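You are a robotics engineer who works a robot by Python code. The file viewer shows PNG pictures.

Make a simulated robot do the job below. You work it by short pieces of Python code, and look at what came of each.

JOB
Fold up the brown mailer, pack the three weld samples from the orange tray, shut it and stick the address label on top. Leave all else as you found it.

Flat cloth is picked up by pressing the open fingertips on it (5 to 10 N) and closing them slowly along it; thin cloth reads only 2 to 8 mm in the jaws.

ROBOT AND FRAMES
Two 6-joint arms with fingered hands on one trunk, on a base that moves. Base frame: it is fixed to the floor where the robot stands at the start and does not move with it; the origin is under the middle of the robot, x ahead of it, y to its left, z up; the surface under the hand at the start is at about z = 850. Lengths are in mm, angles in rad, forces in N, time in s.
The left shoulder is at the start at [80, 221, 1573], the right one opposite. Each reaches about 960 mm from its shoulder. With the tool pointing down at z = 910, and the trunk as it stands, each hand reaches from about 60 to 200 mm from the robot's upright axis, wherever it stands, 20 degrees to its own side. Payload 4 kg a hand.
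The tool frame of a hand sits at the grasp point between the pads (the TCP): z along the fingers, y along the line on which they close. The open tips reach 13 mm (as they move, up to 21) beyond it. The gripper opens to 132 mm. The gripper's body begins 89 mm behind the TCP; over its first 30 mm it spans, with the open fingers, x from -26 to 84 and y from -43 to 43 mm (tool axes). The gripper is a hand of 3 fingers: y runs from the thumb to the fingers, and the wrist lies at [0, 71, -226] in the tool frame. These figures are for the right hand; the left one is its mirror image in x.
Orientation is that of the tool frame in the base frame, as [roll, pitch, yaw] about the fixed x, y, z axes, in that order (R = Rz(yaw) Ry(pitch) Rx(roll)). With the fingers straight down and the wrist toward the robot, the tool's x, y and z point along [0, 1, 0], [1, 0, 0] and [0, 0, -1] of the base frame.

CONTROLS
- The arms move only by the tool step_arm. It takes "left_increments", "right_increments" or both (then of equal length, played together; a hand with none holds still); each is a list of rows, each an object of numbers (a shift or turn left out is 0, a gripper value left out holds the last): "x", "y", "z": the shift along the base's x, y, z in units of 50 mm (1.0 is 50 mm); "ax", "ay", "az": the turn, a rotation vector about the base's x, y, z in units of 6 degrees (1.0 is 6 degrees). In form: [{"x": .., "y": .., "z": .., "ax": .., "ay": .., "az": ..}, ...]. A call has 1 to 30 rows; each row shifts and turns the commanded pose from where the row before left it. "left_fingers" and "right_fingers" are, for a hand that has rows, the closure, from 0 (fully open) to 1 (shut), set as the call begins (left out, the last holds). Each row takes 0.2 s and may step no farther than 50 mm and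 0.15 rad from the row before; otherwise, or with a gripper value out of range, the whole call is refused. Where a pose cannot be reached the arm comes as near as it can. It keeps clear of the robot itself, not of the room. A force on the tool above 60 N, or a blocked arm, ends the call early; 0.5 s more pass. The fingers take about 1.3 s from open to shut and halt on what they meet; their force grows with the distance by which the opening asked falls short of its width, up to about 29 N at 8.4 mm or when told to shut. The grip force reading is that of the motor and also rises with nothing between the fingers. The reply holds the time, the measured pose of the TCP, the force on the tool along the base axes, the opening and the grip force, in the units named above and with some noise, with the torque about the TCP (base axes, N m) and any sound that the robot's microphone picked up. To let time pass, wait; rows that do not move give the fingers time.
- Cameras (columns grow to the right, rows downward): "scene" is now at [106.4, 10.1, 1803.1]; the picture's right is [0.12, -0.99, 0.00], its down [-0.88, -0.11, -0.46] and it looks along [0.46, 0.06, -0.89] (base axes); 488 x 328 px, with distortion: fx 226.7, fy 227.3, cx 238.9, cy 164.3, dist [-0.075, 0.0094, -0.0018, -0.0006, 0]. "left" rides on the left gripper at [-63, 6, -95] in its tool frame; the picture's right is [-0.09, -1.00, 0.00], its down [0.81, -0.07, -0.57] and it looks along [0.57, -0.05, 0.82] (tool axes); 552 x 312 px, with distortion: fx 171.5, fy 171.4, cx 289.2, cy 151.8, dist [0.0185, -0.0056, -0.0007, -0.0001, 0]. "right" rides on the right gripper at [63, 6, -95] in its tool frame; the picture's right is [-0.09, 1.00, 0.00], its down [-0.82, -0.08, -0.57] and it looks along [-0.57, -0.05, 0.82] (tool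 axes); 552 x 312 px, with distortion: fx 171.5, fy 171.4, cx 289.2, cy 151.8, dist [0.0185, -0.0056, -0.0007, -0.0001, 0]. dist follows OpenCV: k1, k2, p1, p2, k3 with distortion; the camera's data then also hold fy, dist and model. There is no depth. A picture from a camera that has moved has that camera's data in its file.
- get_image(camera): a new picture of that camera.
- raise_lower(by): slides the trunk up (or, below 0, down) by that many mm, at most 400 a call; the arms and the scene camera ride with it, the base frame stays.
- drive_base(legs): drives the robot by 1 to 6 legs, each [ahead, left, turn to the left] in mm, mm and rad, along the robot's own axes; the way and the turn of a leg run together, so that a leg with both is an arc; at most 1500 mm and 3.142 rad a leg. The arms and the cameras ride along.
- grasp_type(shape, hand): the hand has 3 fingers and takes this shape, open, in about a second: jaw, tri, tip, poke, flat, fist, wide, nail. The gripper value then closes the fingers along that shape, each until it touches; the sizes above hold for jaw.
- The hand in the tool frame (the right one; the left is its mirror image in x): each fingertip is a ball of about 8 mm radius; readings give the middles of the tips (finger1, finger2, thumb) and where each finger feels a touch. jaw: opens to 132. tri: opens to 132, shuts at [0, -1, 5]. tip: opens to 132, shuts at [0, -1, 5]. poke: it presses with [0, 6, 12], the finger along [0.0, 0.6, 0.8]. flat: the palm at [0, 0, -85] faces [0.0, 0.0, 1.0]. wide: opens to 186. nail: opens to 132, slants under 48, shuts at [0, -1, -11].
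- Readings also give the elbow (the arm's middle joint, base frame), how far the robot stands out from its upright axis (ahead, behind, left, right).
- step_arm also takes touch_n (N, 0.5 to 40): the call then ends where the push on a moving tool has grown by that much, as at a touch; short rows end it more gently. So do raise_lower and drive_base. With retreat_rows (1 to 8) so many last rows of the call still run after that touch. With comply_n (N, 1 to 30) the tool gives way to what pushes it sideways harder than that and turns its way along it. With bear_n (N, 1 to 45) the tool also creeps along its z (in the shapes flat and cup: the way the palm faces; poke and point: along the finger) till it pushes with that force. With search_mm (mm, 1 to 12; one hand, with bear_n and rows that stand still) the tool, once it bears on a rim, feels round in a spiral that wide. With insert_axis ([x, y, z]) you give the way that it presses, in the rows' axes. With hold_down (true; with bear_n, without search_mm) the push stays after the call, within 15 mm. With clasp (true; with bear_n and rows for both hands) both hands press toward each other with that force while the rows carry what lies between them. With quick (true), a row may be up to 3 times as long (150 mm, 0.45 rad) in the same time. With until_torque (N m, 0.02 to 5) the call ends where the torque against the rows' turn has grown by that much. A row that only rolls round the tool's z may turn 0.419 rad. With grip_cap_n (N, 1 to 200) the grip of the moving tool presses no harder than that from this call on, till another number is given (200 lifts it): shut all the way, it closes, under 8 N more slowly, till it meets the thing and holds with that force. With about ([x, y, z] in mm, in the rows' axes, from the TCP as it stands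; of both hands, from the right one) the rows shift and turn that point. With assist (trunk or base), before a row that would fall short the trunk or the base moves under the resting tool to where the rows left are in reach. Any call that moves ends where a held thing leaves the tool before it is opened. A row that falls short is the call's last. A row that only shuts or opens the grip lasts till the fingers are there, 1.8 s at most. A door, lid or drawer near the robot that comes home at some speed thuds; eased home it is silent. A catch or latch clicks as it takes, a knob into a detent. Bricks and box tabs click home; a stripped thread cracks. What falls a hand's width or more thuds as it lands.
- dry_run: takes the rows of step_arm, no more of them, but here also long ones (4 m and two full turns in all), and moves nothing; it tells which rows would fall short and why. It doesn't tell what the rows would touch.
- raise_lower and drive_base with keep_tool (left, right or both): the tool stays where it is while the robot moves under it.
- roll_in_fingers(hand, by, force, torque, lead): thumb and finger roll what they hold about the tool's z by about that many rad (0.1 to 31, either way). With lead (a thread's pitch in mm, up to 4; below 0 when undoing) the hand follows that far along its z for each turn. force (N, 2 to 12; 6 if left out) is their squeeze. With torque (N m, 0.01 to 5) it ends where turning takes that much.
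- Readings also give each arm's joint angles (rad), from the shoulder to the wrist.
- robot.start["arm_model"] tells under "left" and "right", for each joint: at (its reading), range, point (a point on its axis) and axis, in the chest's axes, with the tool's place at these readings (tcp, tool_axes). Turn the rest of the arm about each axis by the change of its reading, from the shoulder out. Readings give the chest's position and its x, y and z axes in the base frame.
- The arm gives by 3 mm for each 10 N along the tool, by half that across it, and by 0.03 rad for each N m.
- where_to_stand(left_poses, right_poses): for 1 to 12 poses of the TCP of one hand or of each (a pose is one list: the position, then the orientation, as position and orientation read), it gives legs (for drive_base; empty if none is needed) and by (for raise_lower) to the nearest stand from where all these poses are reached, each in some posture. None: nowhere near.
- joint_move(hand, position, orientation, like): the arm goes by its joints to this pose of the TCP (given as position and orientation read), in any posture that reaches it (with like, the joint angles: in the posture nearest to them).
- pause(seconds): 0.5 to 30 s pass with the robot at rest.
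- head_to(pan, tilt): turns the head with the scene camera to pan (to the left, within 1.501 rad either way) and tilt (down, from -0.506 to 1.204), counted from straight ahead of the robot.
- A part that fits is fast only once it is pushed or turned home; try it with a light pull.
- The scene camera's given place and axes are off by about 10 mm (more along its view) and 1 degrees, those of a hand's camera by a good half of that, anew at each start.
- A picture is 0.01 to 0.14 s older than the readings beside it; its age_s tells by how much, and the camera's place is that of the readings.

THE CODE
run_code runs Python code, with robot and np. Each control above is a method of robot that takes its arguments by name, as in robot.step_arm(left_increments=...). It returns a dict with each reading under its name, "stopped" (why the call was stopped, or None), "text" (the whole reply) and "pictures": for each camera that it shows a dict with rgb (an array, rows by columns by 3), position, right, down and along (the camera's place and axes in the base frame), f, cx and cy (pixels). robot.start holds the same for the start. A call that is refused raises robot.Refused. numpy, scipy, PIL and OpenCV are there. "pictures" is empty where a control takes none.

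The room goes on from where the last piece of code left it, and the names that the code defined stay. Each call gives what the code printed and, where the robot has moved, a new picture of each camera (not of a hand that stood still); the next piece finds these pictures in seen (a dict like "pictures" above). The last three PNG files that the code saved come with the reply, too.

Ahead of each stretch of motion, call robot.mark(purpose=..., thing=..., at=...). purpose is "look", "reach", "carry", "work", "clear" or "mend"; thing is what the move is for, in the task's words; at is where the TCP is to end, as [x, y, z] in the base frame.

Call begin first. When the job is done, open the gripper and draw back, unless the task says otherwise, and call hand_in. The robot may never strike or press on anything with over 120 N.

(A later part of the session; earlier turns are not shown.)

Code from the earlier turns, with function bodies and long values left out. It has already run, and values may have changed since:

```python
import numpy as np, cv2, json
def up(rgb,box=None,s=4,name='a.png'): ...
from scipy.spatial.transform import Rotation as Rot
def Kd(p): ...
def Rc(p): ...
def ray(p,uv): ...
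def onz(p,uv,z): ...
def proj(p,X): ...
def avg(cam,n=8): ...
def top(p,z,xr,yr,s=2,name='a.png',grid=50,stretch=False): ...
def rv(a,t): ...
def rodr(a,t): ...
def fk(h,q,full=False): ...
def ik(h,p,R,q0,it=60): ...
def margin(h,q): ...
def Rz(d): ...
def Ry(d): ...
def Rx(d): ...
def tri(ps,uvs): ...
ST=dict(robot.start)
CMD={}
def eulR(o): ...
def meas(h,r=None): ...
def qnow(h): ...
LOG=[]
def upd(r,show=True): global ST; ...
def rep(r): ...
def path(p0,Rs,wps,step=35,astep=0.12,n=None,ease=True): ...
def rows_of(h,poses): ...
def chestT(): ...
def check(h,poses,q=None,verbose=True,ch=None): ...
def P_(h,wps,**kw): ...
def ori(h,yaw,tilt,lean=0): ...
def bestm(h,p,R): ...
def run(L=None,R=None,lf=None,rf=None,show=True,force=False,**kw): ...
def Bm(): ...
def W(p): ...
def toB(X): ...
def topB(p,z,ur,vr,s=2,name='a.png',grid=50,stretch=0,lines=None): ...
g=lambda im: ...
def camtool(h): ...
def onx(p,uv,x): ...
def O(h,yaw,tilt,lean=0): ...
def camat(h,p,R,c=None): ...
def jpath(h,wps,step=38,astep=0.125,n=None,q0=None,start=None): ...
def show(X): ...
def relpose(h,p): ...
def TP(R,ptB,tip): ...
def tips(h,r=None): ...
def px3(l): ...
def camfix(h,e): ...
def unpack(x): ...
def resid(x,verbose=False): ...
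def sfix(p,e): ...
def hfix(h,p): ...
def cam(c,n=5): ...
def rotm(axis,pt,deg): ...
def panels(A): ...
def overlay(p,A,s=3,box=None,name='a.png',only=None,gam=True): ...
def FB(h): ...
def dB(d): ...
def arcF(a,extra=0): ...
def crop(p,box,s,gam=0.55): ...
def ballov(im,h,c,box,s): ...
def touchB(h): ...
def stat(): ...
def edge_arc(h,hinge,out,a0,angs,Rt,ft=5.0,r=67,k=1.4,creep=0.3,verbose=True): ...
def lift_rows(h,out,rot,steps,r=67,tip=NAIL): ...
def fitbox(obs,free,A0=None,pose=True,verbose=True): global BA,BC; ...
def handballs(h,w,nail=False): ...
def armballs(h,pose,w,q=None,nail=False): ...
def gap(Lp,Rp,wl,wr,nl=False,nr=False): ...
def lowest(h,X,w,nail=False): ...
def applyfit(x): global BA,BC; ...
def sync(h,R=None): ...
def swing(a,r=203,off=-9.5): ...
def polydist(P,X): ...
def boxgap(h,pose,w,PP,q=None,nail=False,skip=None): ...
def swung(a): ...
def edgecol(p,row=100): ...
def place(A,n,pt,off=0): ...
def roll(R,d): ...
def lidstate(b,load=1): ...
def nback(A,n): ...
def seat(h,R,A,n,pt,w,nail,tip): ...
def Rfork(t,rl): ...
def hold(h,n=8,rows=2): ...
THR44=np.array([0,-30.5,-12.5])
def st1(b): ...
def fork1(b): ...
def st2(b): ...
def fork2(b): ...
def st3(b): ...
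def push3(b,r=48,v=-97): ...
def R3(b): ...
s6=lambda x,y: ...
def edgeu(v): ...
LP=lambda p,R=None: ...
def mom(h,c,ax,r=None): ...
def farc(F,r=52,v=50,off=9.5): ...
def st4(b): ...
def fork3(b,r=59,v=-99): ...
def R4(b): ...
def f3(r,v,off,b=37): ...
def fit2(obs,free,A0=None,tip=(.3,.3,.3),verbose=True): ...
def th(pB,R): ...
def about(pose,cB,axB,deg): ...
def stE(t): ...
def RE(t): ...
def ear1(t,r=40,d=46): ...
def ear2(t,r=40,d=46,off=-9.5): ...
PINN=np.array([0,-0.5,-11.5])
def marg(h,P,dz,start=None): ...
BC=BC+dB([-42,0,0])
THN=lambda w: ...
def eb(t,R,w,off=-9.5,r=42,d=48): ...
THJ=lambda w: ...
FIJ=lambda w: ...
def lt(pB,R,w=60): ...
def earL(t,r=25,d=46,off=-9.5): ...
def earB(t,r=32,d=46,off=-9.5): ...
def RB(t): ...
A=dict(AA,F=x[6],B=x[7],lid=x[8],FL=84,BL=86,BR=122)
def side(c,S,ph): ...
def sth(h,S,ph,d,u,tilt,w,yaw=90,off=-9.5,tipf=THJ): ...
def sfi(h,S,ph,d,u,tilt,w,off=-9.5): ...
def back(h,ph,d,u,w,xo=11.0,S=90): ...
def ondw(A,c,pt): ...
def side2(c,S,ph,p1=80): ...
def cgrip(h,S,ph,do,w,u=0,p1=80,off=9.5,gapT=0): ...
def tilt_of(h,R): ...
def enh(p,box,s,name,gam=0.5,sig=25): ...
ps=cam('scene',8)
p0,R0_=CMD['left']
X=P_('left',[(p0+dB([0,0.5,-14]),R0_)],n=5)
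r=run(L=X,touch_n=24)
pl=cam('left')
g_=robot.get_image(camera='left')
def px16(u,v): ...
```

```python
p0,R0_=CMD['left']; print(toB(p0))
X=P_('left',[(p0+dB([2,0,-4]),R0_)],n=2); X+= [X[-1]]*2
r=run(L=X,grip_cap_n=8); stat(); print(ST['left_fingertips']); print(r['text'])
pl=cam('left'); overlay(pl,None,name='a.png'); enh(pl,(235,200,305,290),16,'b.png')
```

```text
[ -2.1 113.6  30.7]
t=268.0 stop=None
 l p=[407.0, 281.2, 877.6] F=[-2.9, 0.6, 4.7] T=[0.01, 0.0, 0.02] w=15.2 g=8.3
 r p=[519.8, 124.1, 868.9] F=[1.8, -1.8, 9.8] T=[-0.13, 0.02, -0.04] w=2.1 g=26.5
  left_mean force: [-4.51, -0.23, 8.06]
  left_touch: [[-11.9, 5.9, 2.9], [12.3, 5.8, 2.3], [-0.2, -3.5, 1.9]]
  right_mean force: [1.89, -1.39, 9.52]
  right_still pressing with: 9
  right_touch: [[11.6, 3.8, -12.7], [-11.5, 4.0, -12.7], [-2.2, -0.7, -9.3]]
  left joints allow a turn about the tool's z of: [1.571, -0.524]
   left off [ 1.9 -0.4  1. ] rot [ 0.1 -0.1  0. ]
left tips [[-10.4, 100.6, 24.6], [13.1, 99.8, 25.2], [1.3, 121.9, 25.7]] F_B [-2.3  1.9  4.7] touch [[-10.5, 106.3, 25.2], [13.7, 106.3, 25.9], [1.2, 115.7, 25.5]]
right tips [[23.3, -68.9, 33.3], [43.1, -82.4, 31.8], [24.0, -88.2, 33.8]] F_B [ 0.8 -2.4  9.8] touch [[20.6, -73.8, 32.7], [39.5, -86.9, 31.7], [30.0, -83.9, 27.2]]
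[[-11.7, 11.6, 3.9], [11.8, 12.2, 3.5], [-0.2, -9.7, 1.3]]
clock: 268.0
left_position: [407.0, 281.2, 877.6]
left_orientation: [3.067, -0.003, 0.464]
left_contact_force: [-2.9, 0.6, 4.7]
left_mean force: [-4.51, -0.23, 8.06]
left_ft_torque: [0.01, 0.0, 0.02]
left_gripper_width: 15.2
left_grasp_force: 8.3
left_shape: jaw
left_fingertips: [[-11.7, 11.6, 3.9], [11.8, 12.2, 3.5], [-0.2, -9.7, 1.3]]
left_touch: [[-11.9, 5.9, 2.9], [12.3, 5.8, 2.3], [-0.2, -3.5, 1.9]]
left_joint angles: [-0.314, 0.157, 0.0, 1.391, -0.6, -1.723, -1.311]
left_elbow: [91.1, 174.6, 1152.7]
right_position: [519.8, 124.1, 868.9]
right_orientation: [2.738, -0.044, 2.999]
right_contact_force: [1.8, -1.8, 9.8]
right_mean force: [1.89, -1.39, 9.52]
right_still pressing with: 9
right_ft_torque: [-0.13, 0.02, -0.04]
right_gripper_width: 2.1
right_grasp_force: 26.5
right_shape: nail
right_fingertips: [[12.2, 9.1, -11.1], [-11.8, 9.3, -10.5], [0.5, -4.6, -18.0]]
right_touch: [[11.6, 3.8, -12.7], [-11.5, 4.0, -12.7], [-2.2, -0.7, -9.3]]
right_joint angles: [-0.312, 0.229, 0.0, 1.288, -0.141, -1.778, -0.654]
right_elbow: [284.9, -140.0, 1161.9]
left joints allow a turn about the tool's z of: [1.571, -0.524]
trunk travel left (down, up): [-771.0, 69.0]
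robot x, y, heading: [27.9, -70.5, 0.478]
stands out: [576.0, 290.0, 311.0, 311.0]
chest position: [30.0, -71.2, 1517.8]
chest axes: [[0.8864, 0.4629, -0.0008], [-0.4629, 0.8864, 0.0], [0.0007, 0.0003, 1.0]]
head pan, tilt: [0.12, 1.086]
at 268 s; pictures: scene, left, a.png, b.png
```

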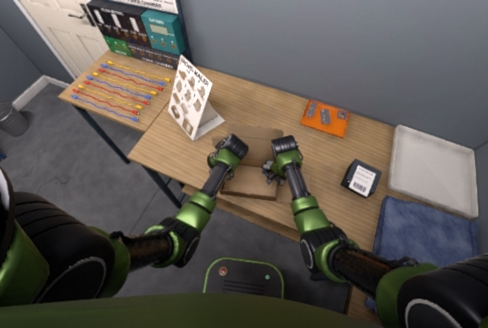

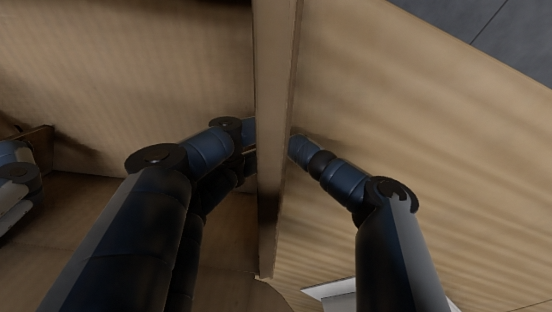

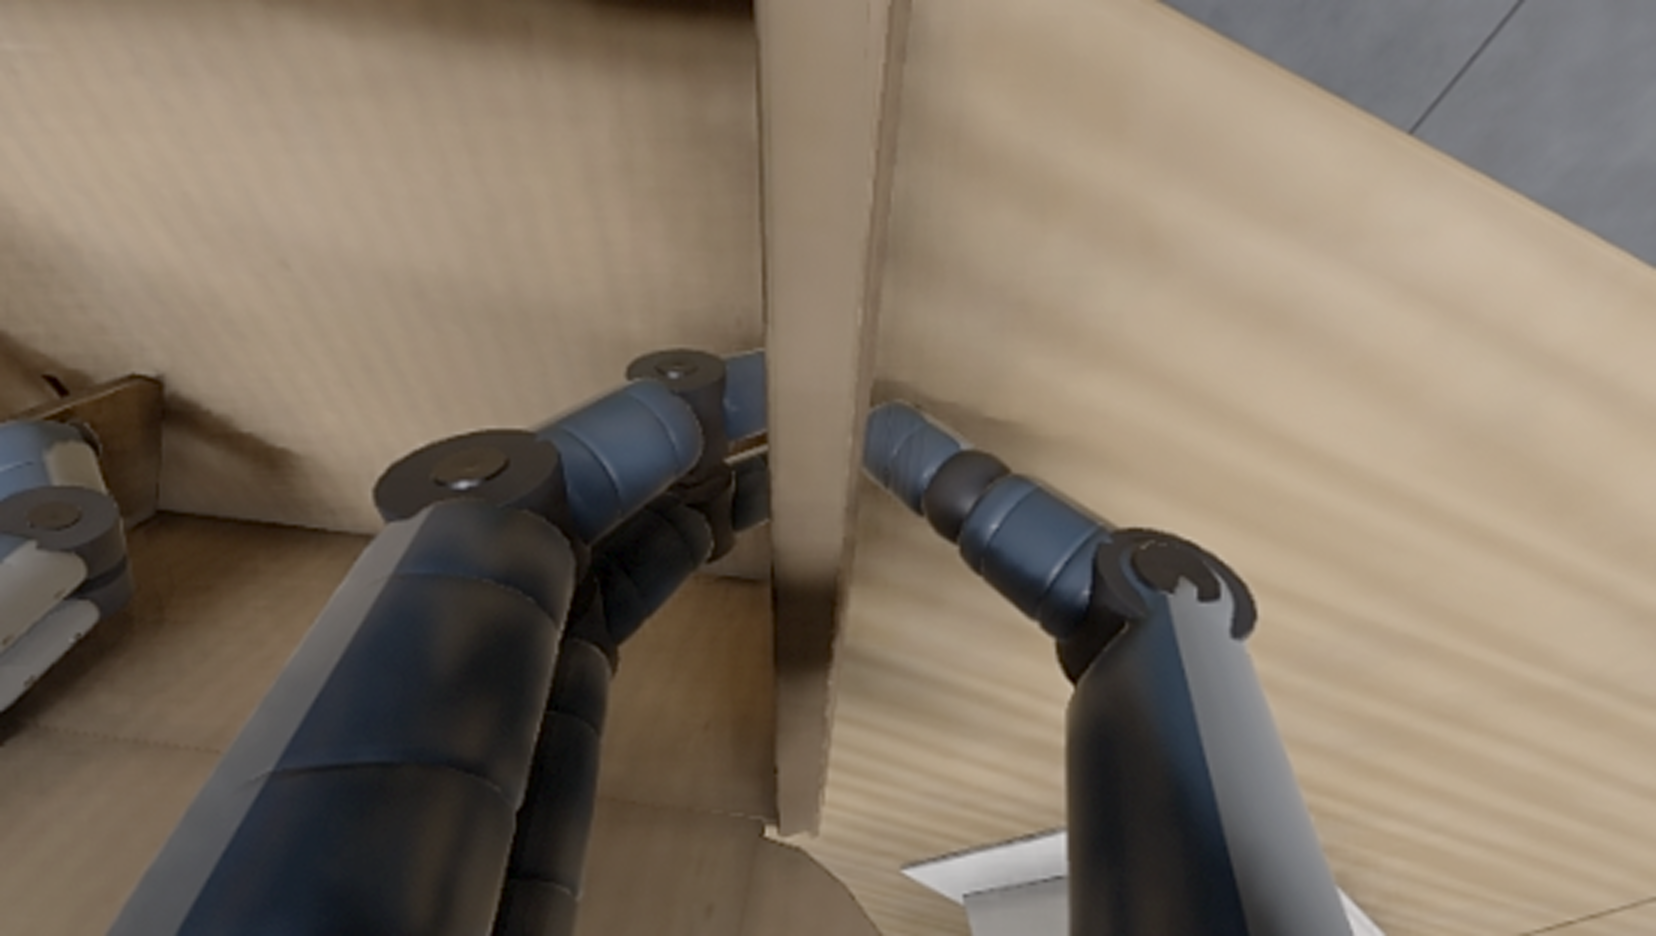

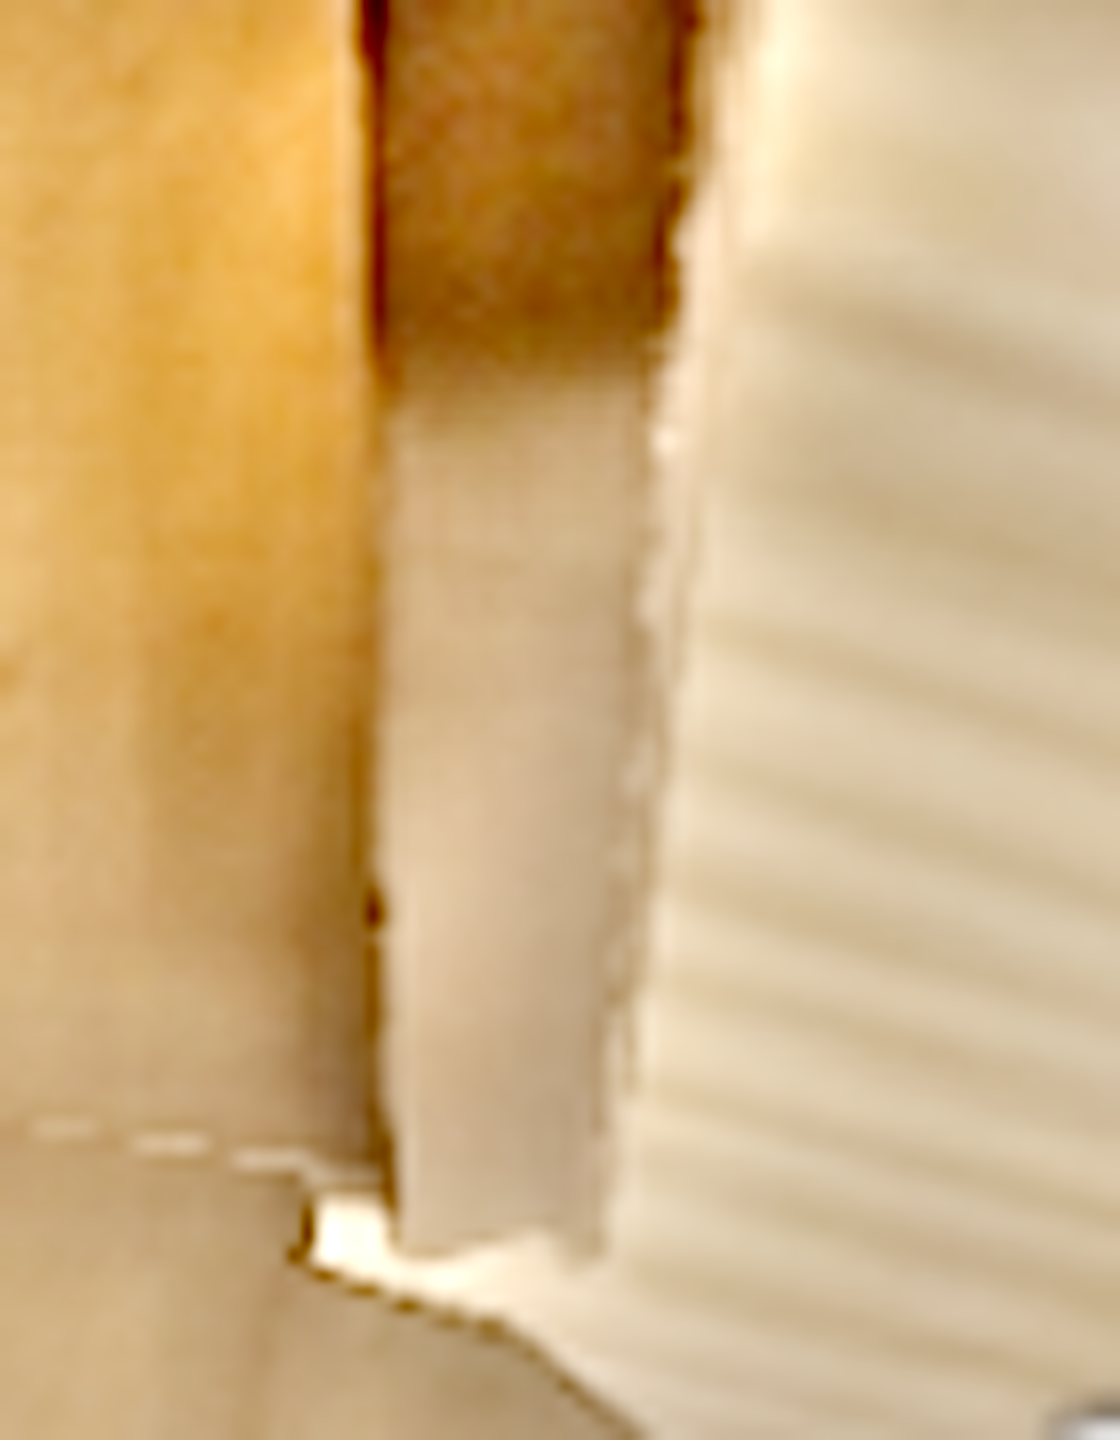

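```python
w=28
p0,R0_=CMD['left']
robot.mark(purpose='reach',thing='top of the left double wall',at=W((0,128,75)).round().tolist())
tg=(p0+dB([1,-0.5,5]),R0_)
r=run(L=P_('left',[tg],n=1),lf=1-w/132,grip_cap_n=26); stat(); print(ST['left_fingertips'])
pl=cam('left'); overlay(pl,None,name='a.png'); pr=cam('right'); enh(pr,(380,0,552,90),9,'b.png')
```

```text
t=268.9 stop=None
 l p=[407.0, 281.7, 878.2] F=[0.5, -0.1, 0.5] T=[-0.03, 0.0, 0.0] w=24.1 g=0.0
 r p=[519.8, 124.1, 868.8] F=[0.0, -2.0, 9.3] T=[-0.15, 0.01, -0.09] w=2.1 g=25.9
  right_still pressing with: 9
  right_touch: [[12.1, 3.6, -13.2], [-11.2, 4.3, -13.3], [-2.5, -0.7, -8.8]]
  left joints allow a turn about the tool's z of: [1.571, -0.524]
   left off [ 0.8  0.1 -3.4] rot [ 0.1 -0.1  0. ]
left tips [[-9.9, 95.3, 25.8], [13.6, 94.2, 26.0], [2.1, 129.9, 25.1]] F_B [ 0.4 -0.3  0.5] touch None
right tips [[23.3, -69.0, 33.3], [43.1, -82.4, 31.6], [24.1, -88.3, 33.6]] F_B [-0.9 -1.8  9.3] touch [[20.0, -73.8, 33.0], [39.4, -86.8, 32.3], [30.4, -83.9, 26.6]]
[[-11.4, 17.3, 3.8], [12.1, 18.3, 3.7], [0.3, -17.3, 1.9]]
at 269 s; pictures: scene, left, a.png, b.png
```

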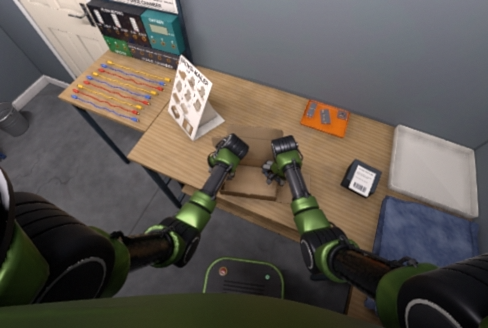

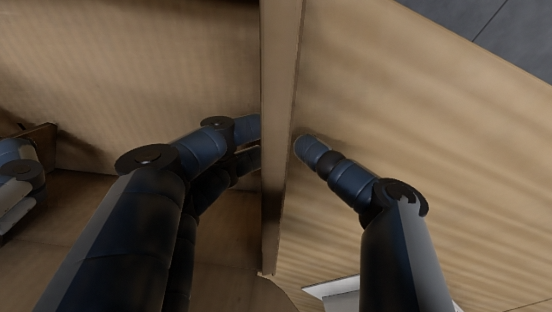

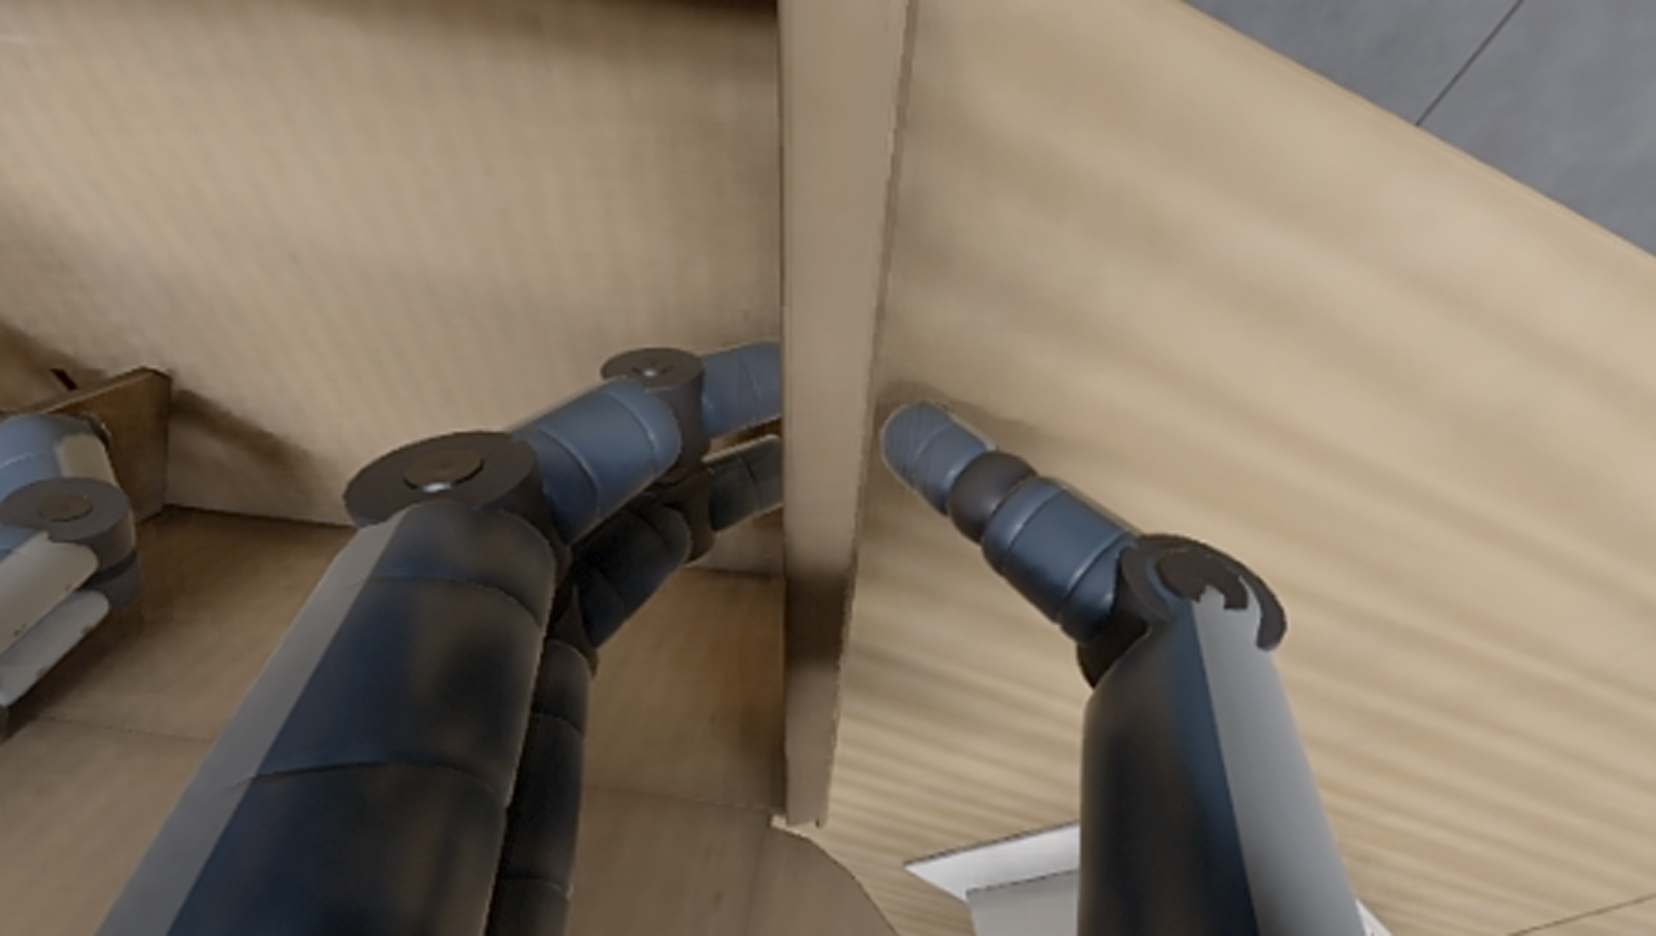

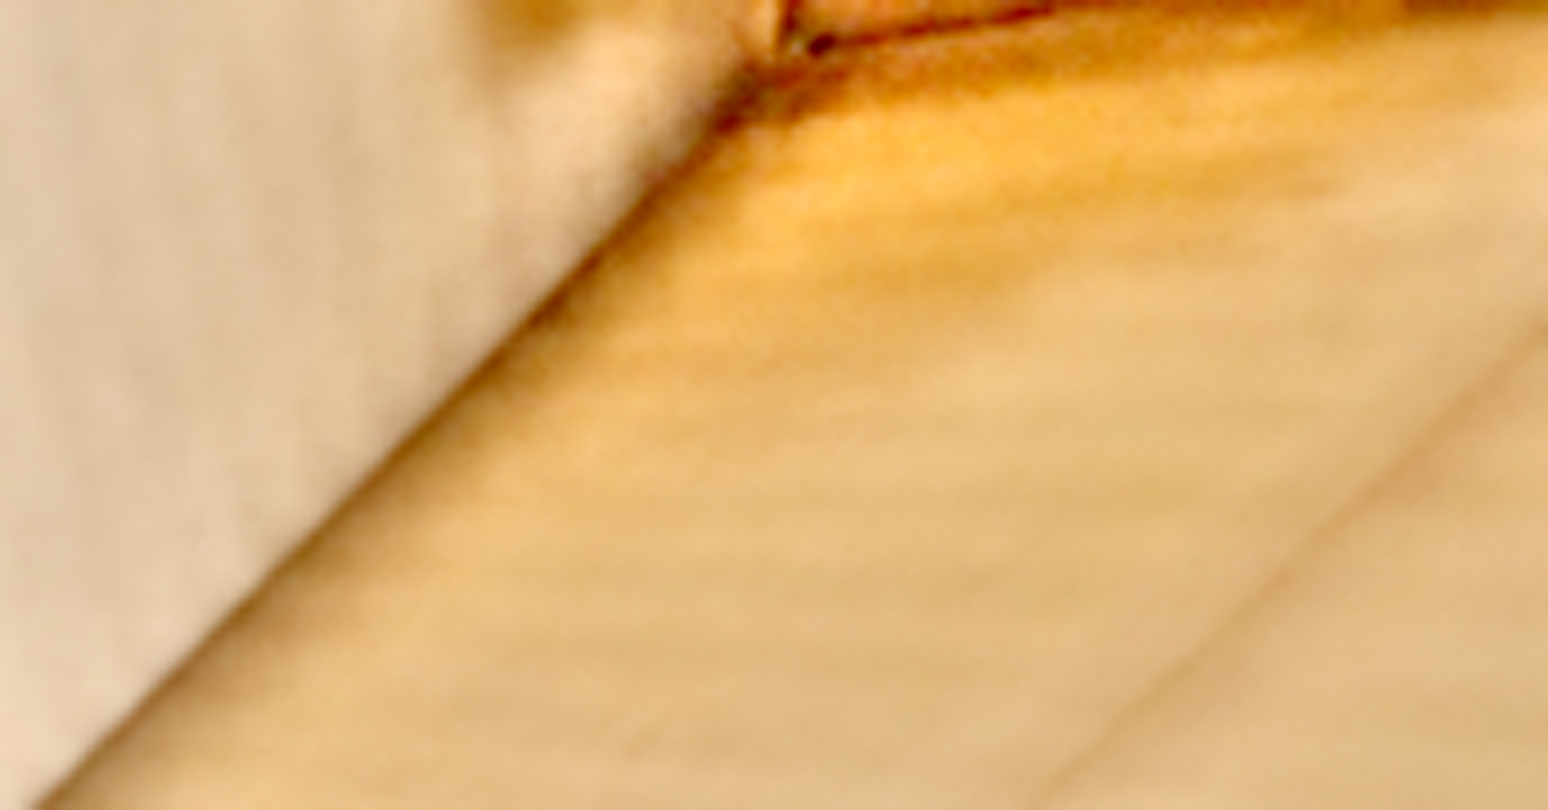

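```python
enh(pl,(235,200,305,290),16,'b.png')
for nm,uv in [('inner',(779,5)),('inner',(784,400)),('inner',(787,815)),('outer',(905,5)),('outer',(870,400)),('outer',(822,820))]: print(nm,toB(onz(pl,px3(uv),BC[2]+71)))
w=28
def lfi(pB,tau,w,h='left',yaw=90): R=O(h,yaw,tau); return (TP(R,pB,FIJ(w)),R)
wps=[lfi((0,91,55),10,w),lfi((0,92,80),20,w),lfi((0,98,87),25,w),lfi((0,110.5,87),25,w)]
X=P_('left',wps,step=20)
Aa=dict(A,F=88,**side2('L',90,180,90)); PP={k:v for k,v in panels(Aa).items() if k in('SL','SL1','SL2','DL','lid')}
qs,_,_=check('left',X)
for p,q in zip(X,qs): print(boxgap('left',p,w,PP,q))
sync('left')
X=P_('left',wps,step=20)
r=run(L=X)
robot.mark(purpose='work',thing='top of the left double wall',at=lfi((0,110.5,78),25,w)[0].round().tolist())
r=run(L=P_('left',[lfi((0,110.5,66),25,w)],n=6),touch_n=24); stat(); print([l for l in r['text'].split('\n') if 'click' in l or 'sound' in l])
pl=cam('left'); overlay(pl,Aa,name='a.png');
```

```text
inner [[-63.  109.6  71. ]]
inner [[-32.3 109.4  71. ]]
inner [[ 69.6 108.9  71. ]]
outer [[-63.7 118.2  71. ]]
outer [[-33.4 118.3  71. ]]
outer [[ 69.9 116.5  71. ]]
left n 5 min margin 0.25 bad [] q [-0.07, 0.1, 1.63, -0.26, -1.74, -1.55]
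{'lid': 29, 'DL': 30, 'SL': 11, 'SL1': 12, 'SL2': 9}
{'lid': 33, 'DL': 35, 'SL': 11, 'SL1': 10, 'SL2': 9}
{'lid': 41, 'DL': 39, 'SL': 10, 'SL1': 9, 'SL2': 9}
{'lid': 44, 'DL': 40, 'SL': 14, 'SL1': 12, 'SL2': 12}
{'lid': 46, 'DL': 40, 'SL': 10, 'SL1': 9, 'SL2': 9}
t=270.6 stop=None
 l p=[397.6, 298.4, 932.0] F=[-1.1, 0.2, 0.3] T=[0.0, -0.04, 0.03] w=28.6 g=0.0
 r p=[519.8, 124.1, 868.9] F=[1.5, -2.3, 8.1] T=[-0.12, 0.06, -0.02] w=2.1 g=25.8
  right_still pressing with: 9
  right_touch: [[12.0, 4.7, -13.3], [-11.0, 4.1, -13.1], [-1.9, -1.1, -9.3]]
  left joints allow a turn about the tool's z of: [1.396, -0.349]
   left off [ 1.1 -0.2 -0.1] rot [ 0.3 -0.1  0.3]
t=272.6 stop=stopped in row 6 (left hand): the force on the tool changed by as much as was asked; the commanded pose now lies on the row's line, as far along as the tool got
 l p=[398.5, 298.3, 924.6] F=[-1.9, -1.4, 9.3] T=[-0.15, -0.11, -0.01] w=27.8 g=0.1
 r p=[519.8, 124.3, 868.7] F=[0.4, -2.3, 10.5] T=[-0.14, 0.01, -0.1] w=2.6 g=26.3
  left_touch: [[-11.7, 19.7, 11.2], [10.7, 18.4, 11.1], None]
  right_still pressing with: 9
  right_touch: [[12.2, 4.1, -12.9], [-11.2, 4.2, -12.5], [-3.3, -1.6, -9.1]]
  left joints allow a turn about the tool's z of: [1.396, -0.524]
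  stopped in row 6 (left hand): the force on the tool changed by as much as was asked; the commanded pose now lies on the row's line, as far along as the tool got
   left off [ 2.  -0.3 13.5] rot [-0.4 -0.5 -0.1]
left tips [[-10.4, 108.9, 78.5], [13.1, 109.9, 80.3], [1.4, 150.2, 60.7]] F_B [-2.3 -0.4  9.3] touch [[-10.1, 108.8, 73.1], [12.3, 110.0, 72.7], None]
right tips [[23.4, -68.8, 33.2], [43.2, -82.2, 31.5], [24.2, -88.1, 33.5]] F_B [-0.7 -2.2 10.5] touch [[20.3, -73.1, 32.8], [39.6, -86.4, 31.4], [30.6, -84.9, 26.4]]
[]
at 273 s; pictures: scene, left, b.png, a.png
```

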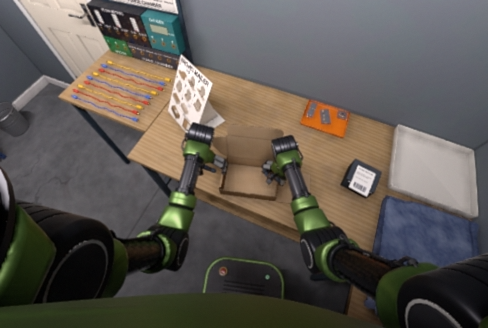

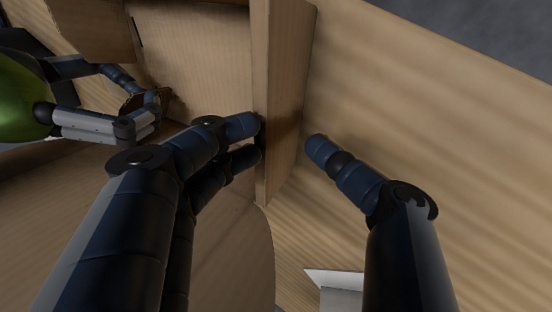

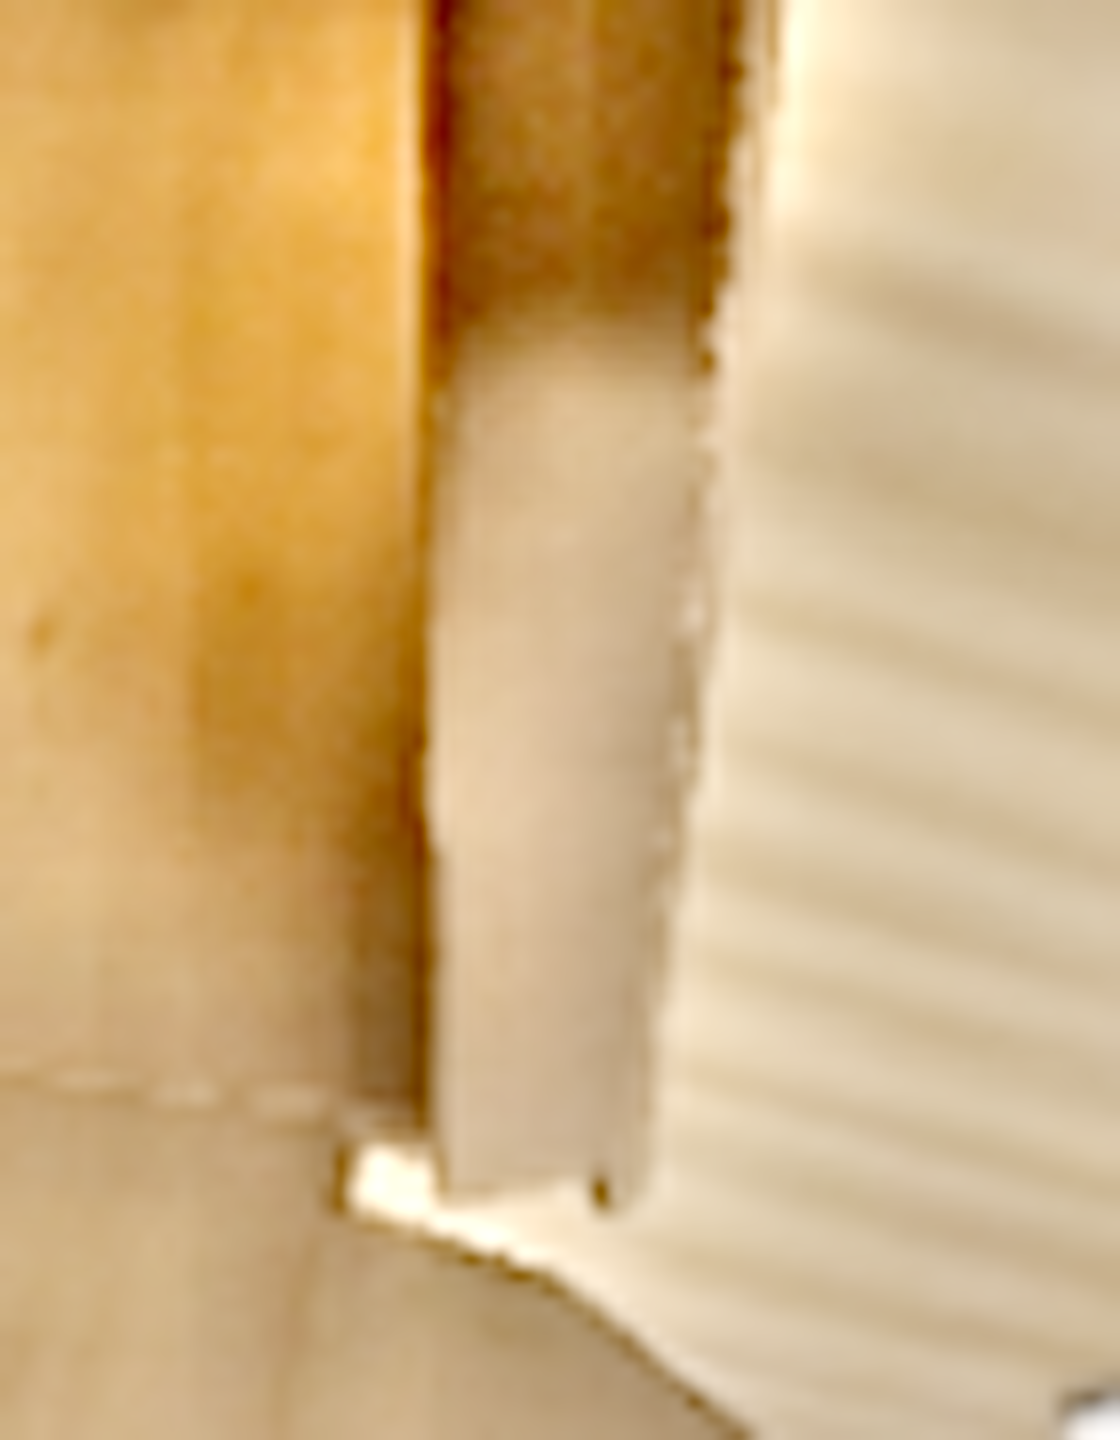

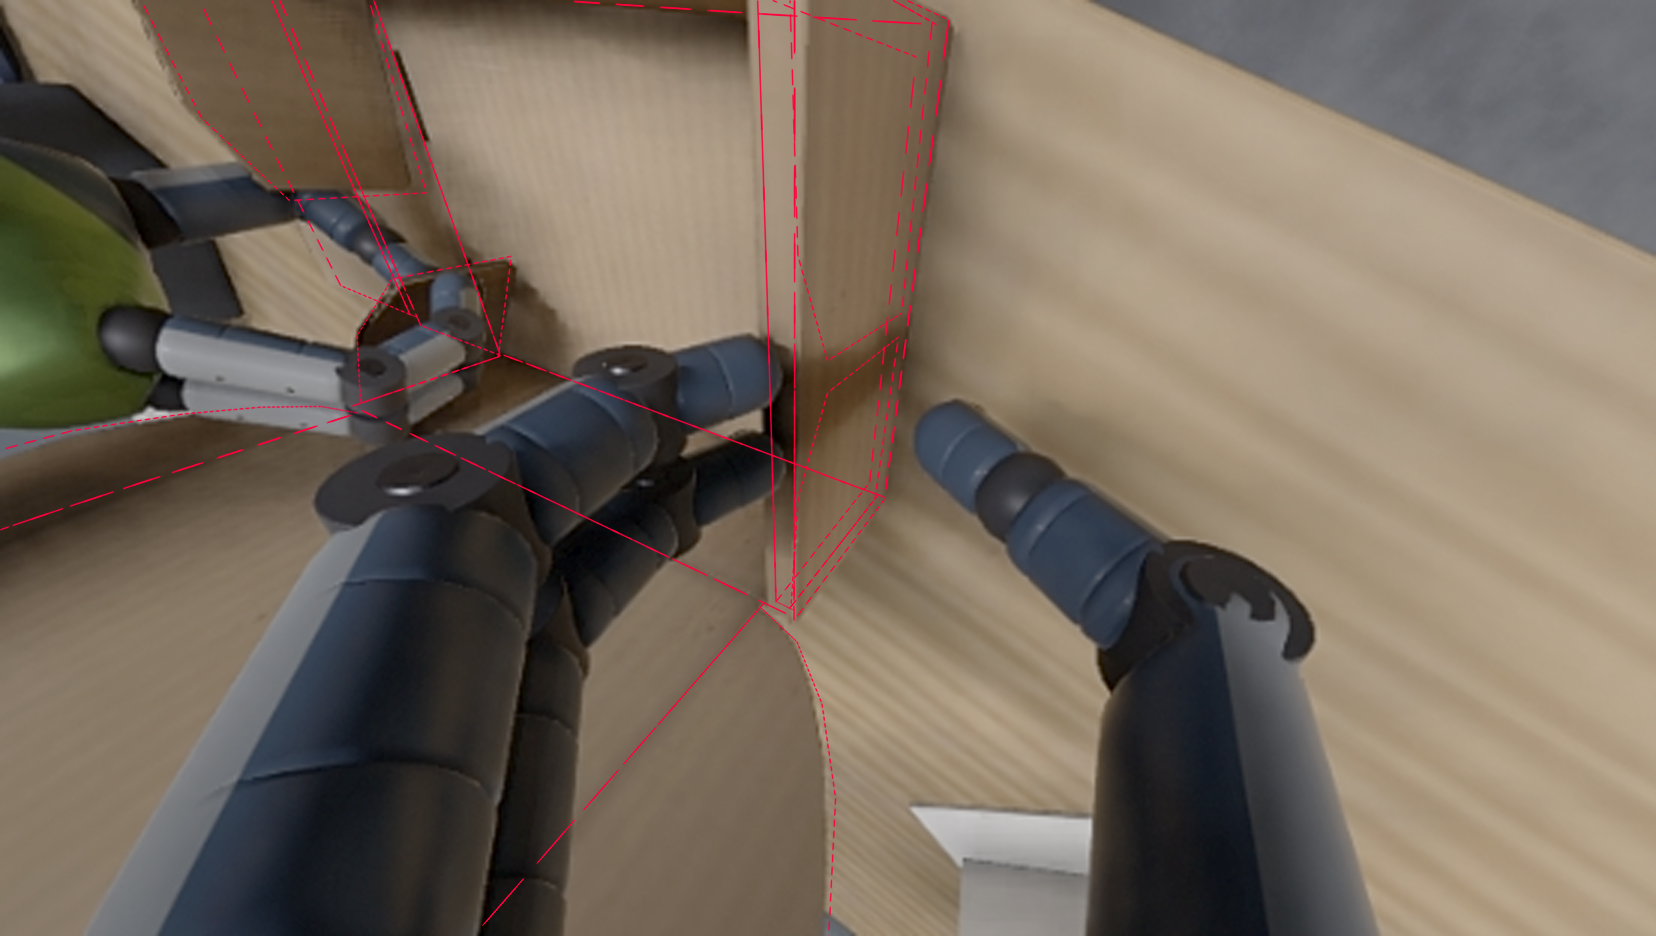

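```python
print(THR44,PINN)
ps=cam('scene',10); enh(ps,(205,145,295,205),14,'b.png')
pr=cam('right')
pts=[(403,283),(416,266),(578,372),(568,386)]
overlay(pr,None,s=10,box=(120,70,220,140),name='a.png')
print(Rot.from_matrix(O('right',50,26).T@meas('right')[1]).as_rotvec()*57.3, toB(meas('right')[0]), toB(CMD['right'][0]))
```

```text
[  0.  -30.5 -12.5] [  0.   -0.5 -11.5]
[ 2.9  4.5 -3.3] [ 30.5 -78.7  18.8] [ 31.1 -77.9  19.5]
at 273 s; pictures: b.png, a.png
```

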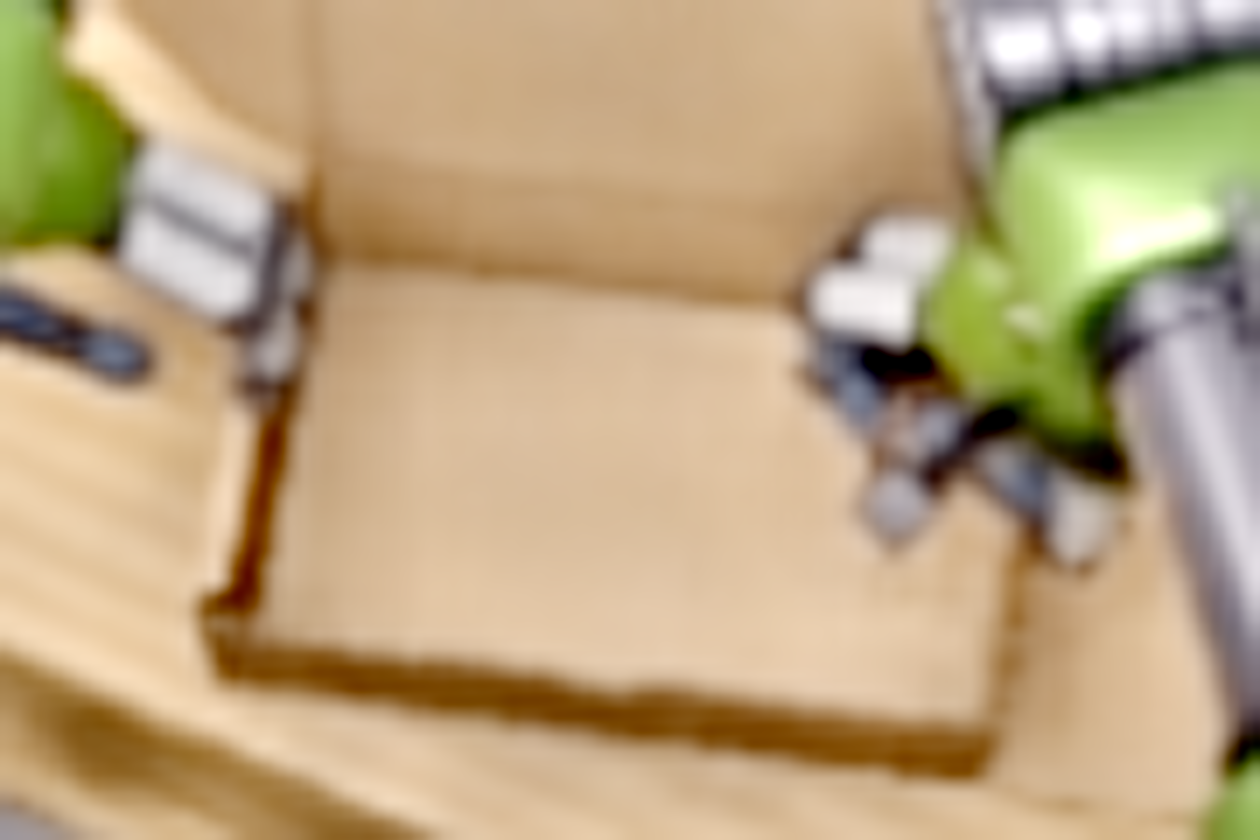

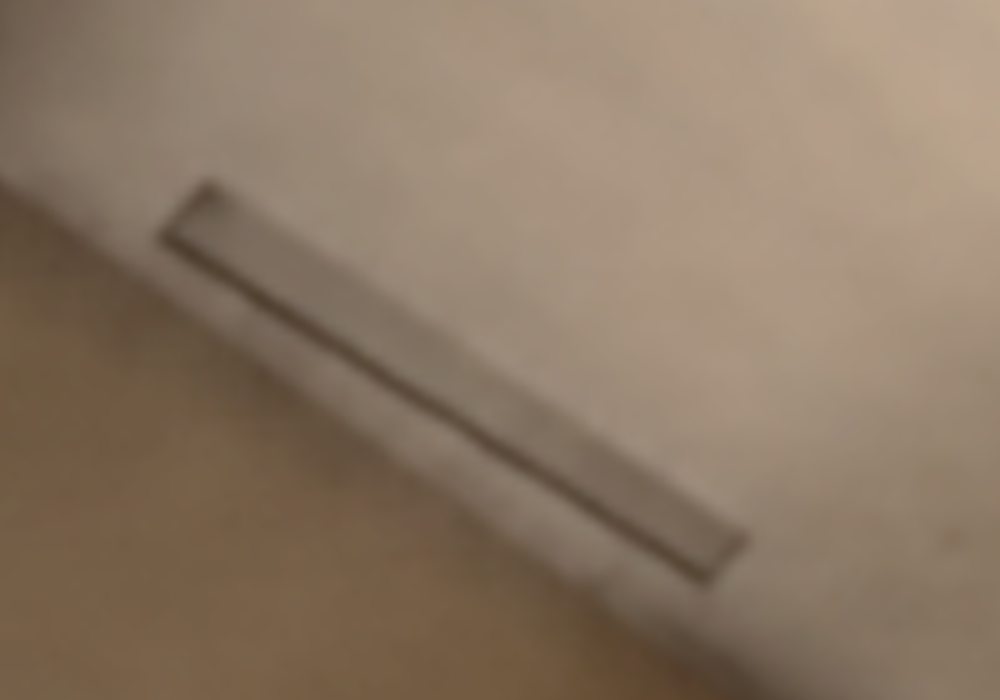

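```python
for uv in [(210,180),(158,238),(750,540),(708,588)]: print(toB(onz(pr,np.array([[120+(uv[0]+.5)/10-.5,70+(uv[1]+.5)/10-.5]]),BC[2]+3)))
pl=cam('left')
obs=[(pl,'SL',(-75,116,-1),(952,25)),(pl,'SL',((-75,116,-1),(75,116,-1)),(908,335)),(pl,'SL',(75,116,-1),(886,497)),(pl,'SL',(75,183.5,0),(797,621)),(pl,'SL',((-70,183.5,-1),(70,183.5,-1)),(808,20)),(pl,'SL',((-70,183.5,-1),(70,183.5,-1)),(802,310)),
 (pl,'base',(-54,-109.3),(396,50)),(pl,'base',(-24,-109.3),(428,141)),(pl,'FR',(-77,-182),(412,189)),(pl,'FR',(-124,-182),(273,188)),(pl,'FR',(-137,-156),(183,98)),(pl,'BR',(77,-182),(515,262)),
 (pr,'base',(-54,-109.3),((120+18.4)*3+1,(70+20.9)*3+1)),(pr,'base',(-24,-109.3),((120+72.9)*3+1,(70+56.4)*3+1))]
x=fit2(obs,['SL','F','FR','BR'],dict(A,**side2('L',90,180,90)),tip=(1.5,1.5,1.5))
applyfit(x); A.update(side2('L',90,180,90)); A.update(F=x[7],FR=x[8],BR=x[9],FL=90,BL=90,B=90.5,lid=-2)
print(tips('right'),tips('left'))
overlay(pl,A,name='a.png');overlay(pr,A,name='b.png');
```

```text
[[ -55.5 -106.6    3. ]]
[[ -55.7 -111.     3. ]]
[[ -24.6 -107.1    3. ]]
[[ -24.6 -111.4    3. ]]
shift [-0.2 -0.4 -0.5] pitch,roll,lift [-0.2 -0.3  0. ] {'SL': 89.5, 'F': 84.7, 'FR': 86.1, 'BR': 124.7} res [ 0.3 -0.3 -0.1 -0.6  0.9 -0.7 -0.4  0.1  0.5  0.3  0.6  0.1  0.   0.9
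  0.2 -1.2  0.4 -0.3  0.8  0.4 -0.4  0.3  0.5 -1.4 -1.1]
[[ 24.2 -68.2  33.2]
 [ 44.2 -81.5  31.5]
 [ 25.2 -87.5  33.5]] [[-11.1 109.2  78.5]
 [ 12.3 110.4  80.3]
 [  0.3 150.6  60.7]]
at 273 s; pictures: a.png, b.png
```

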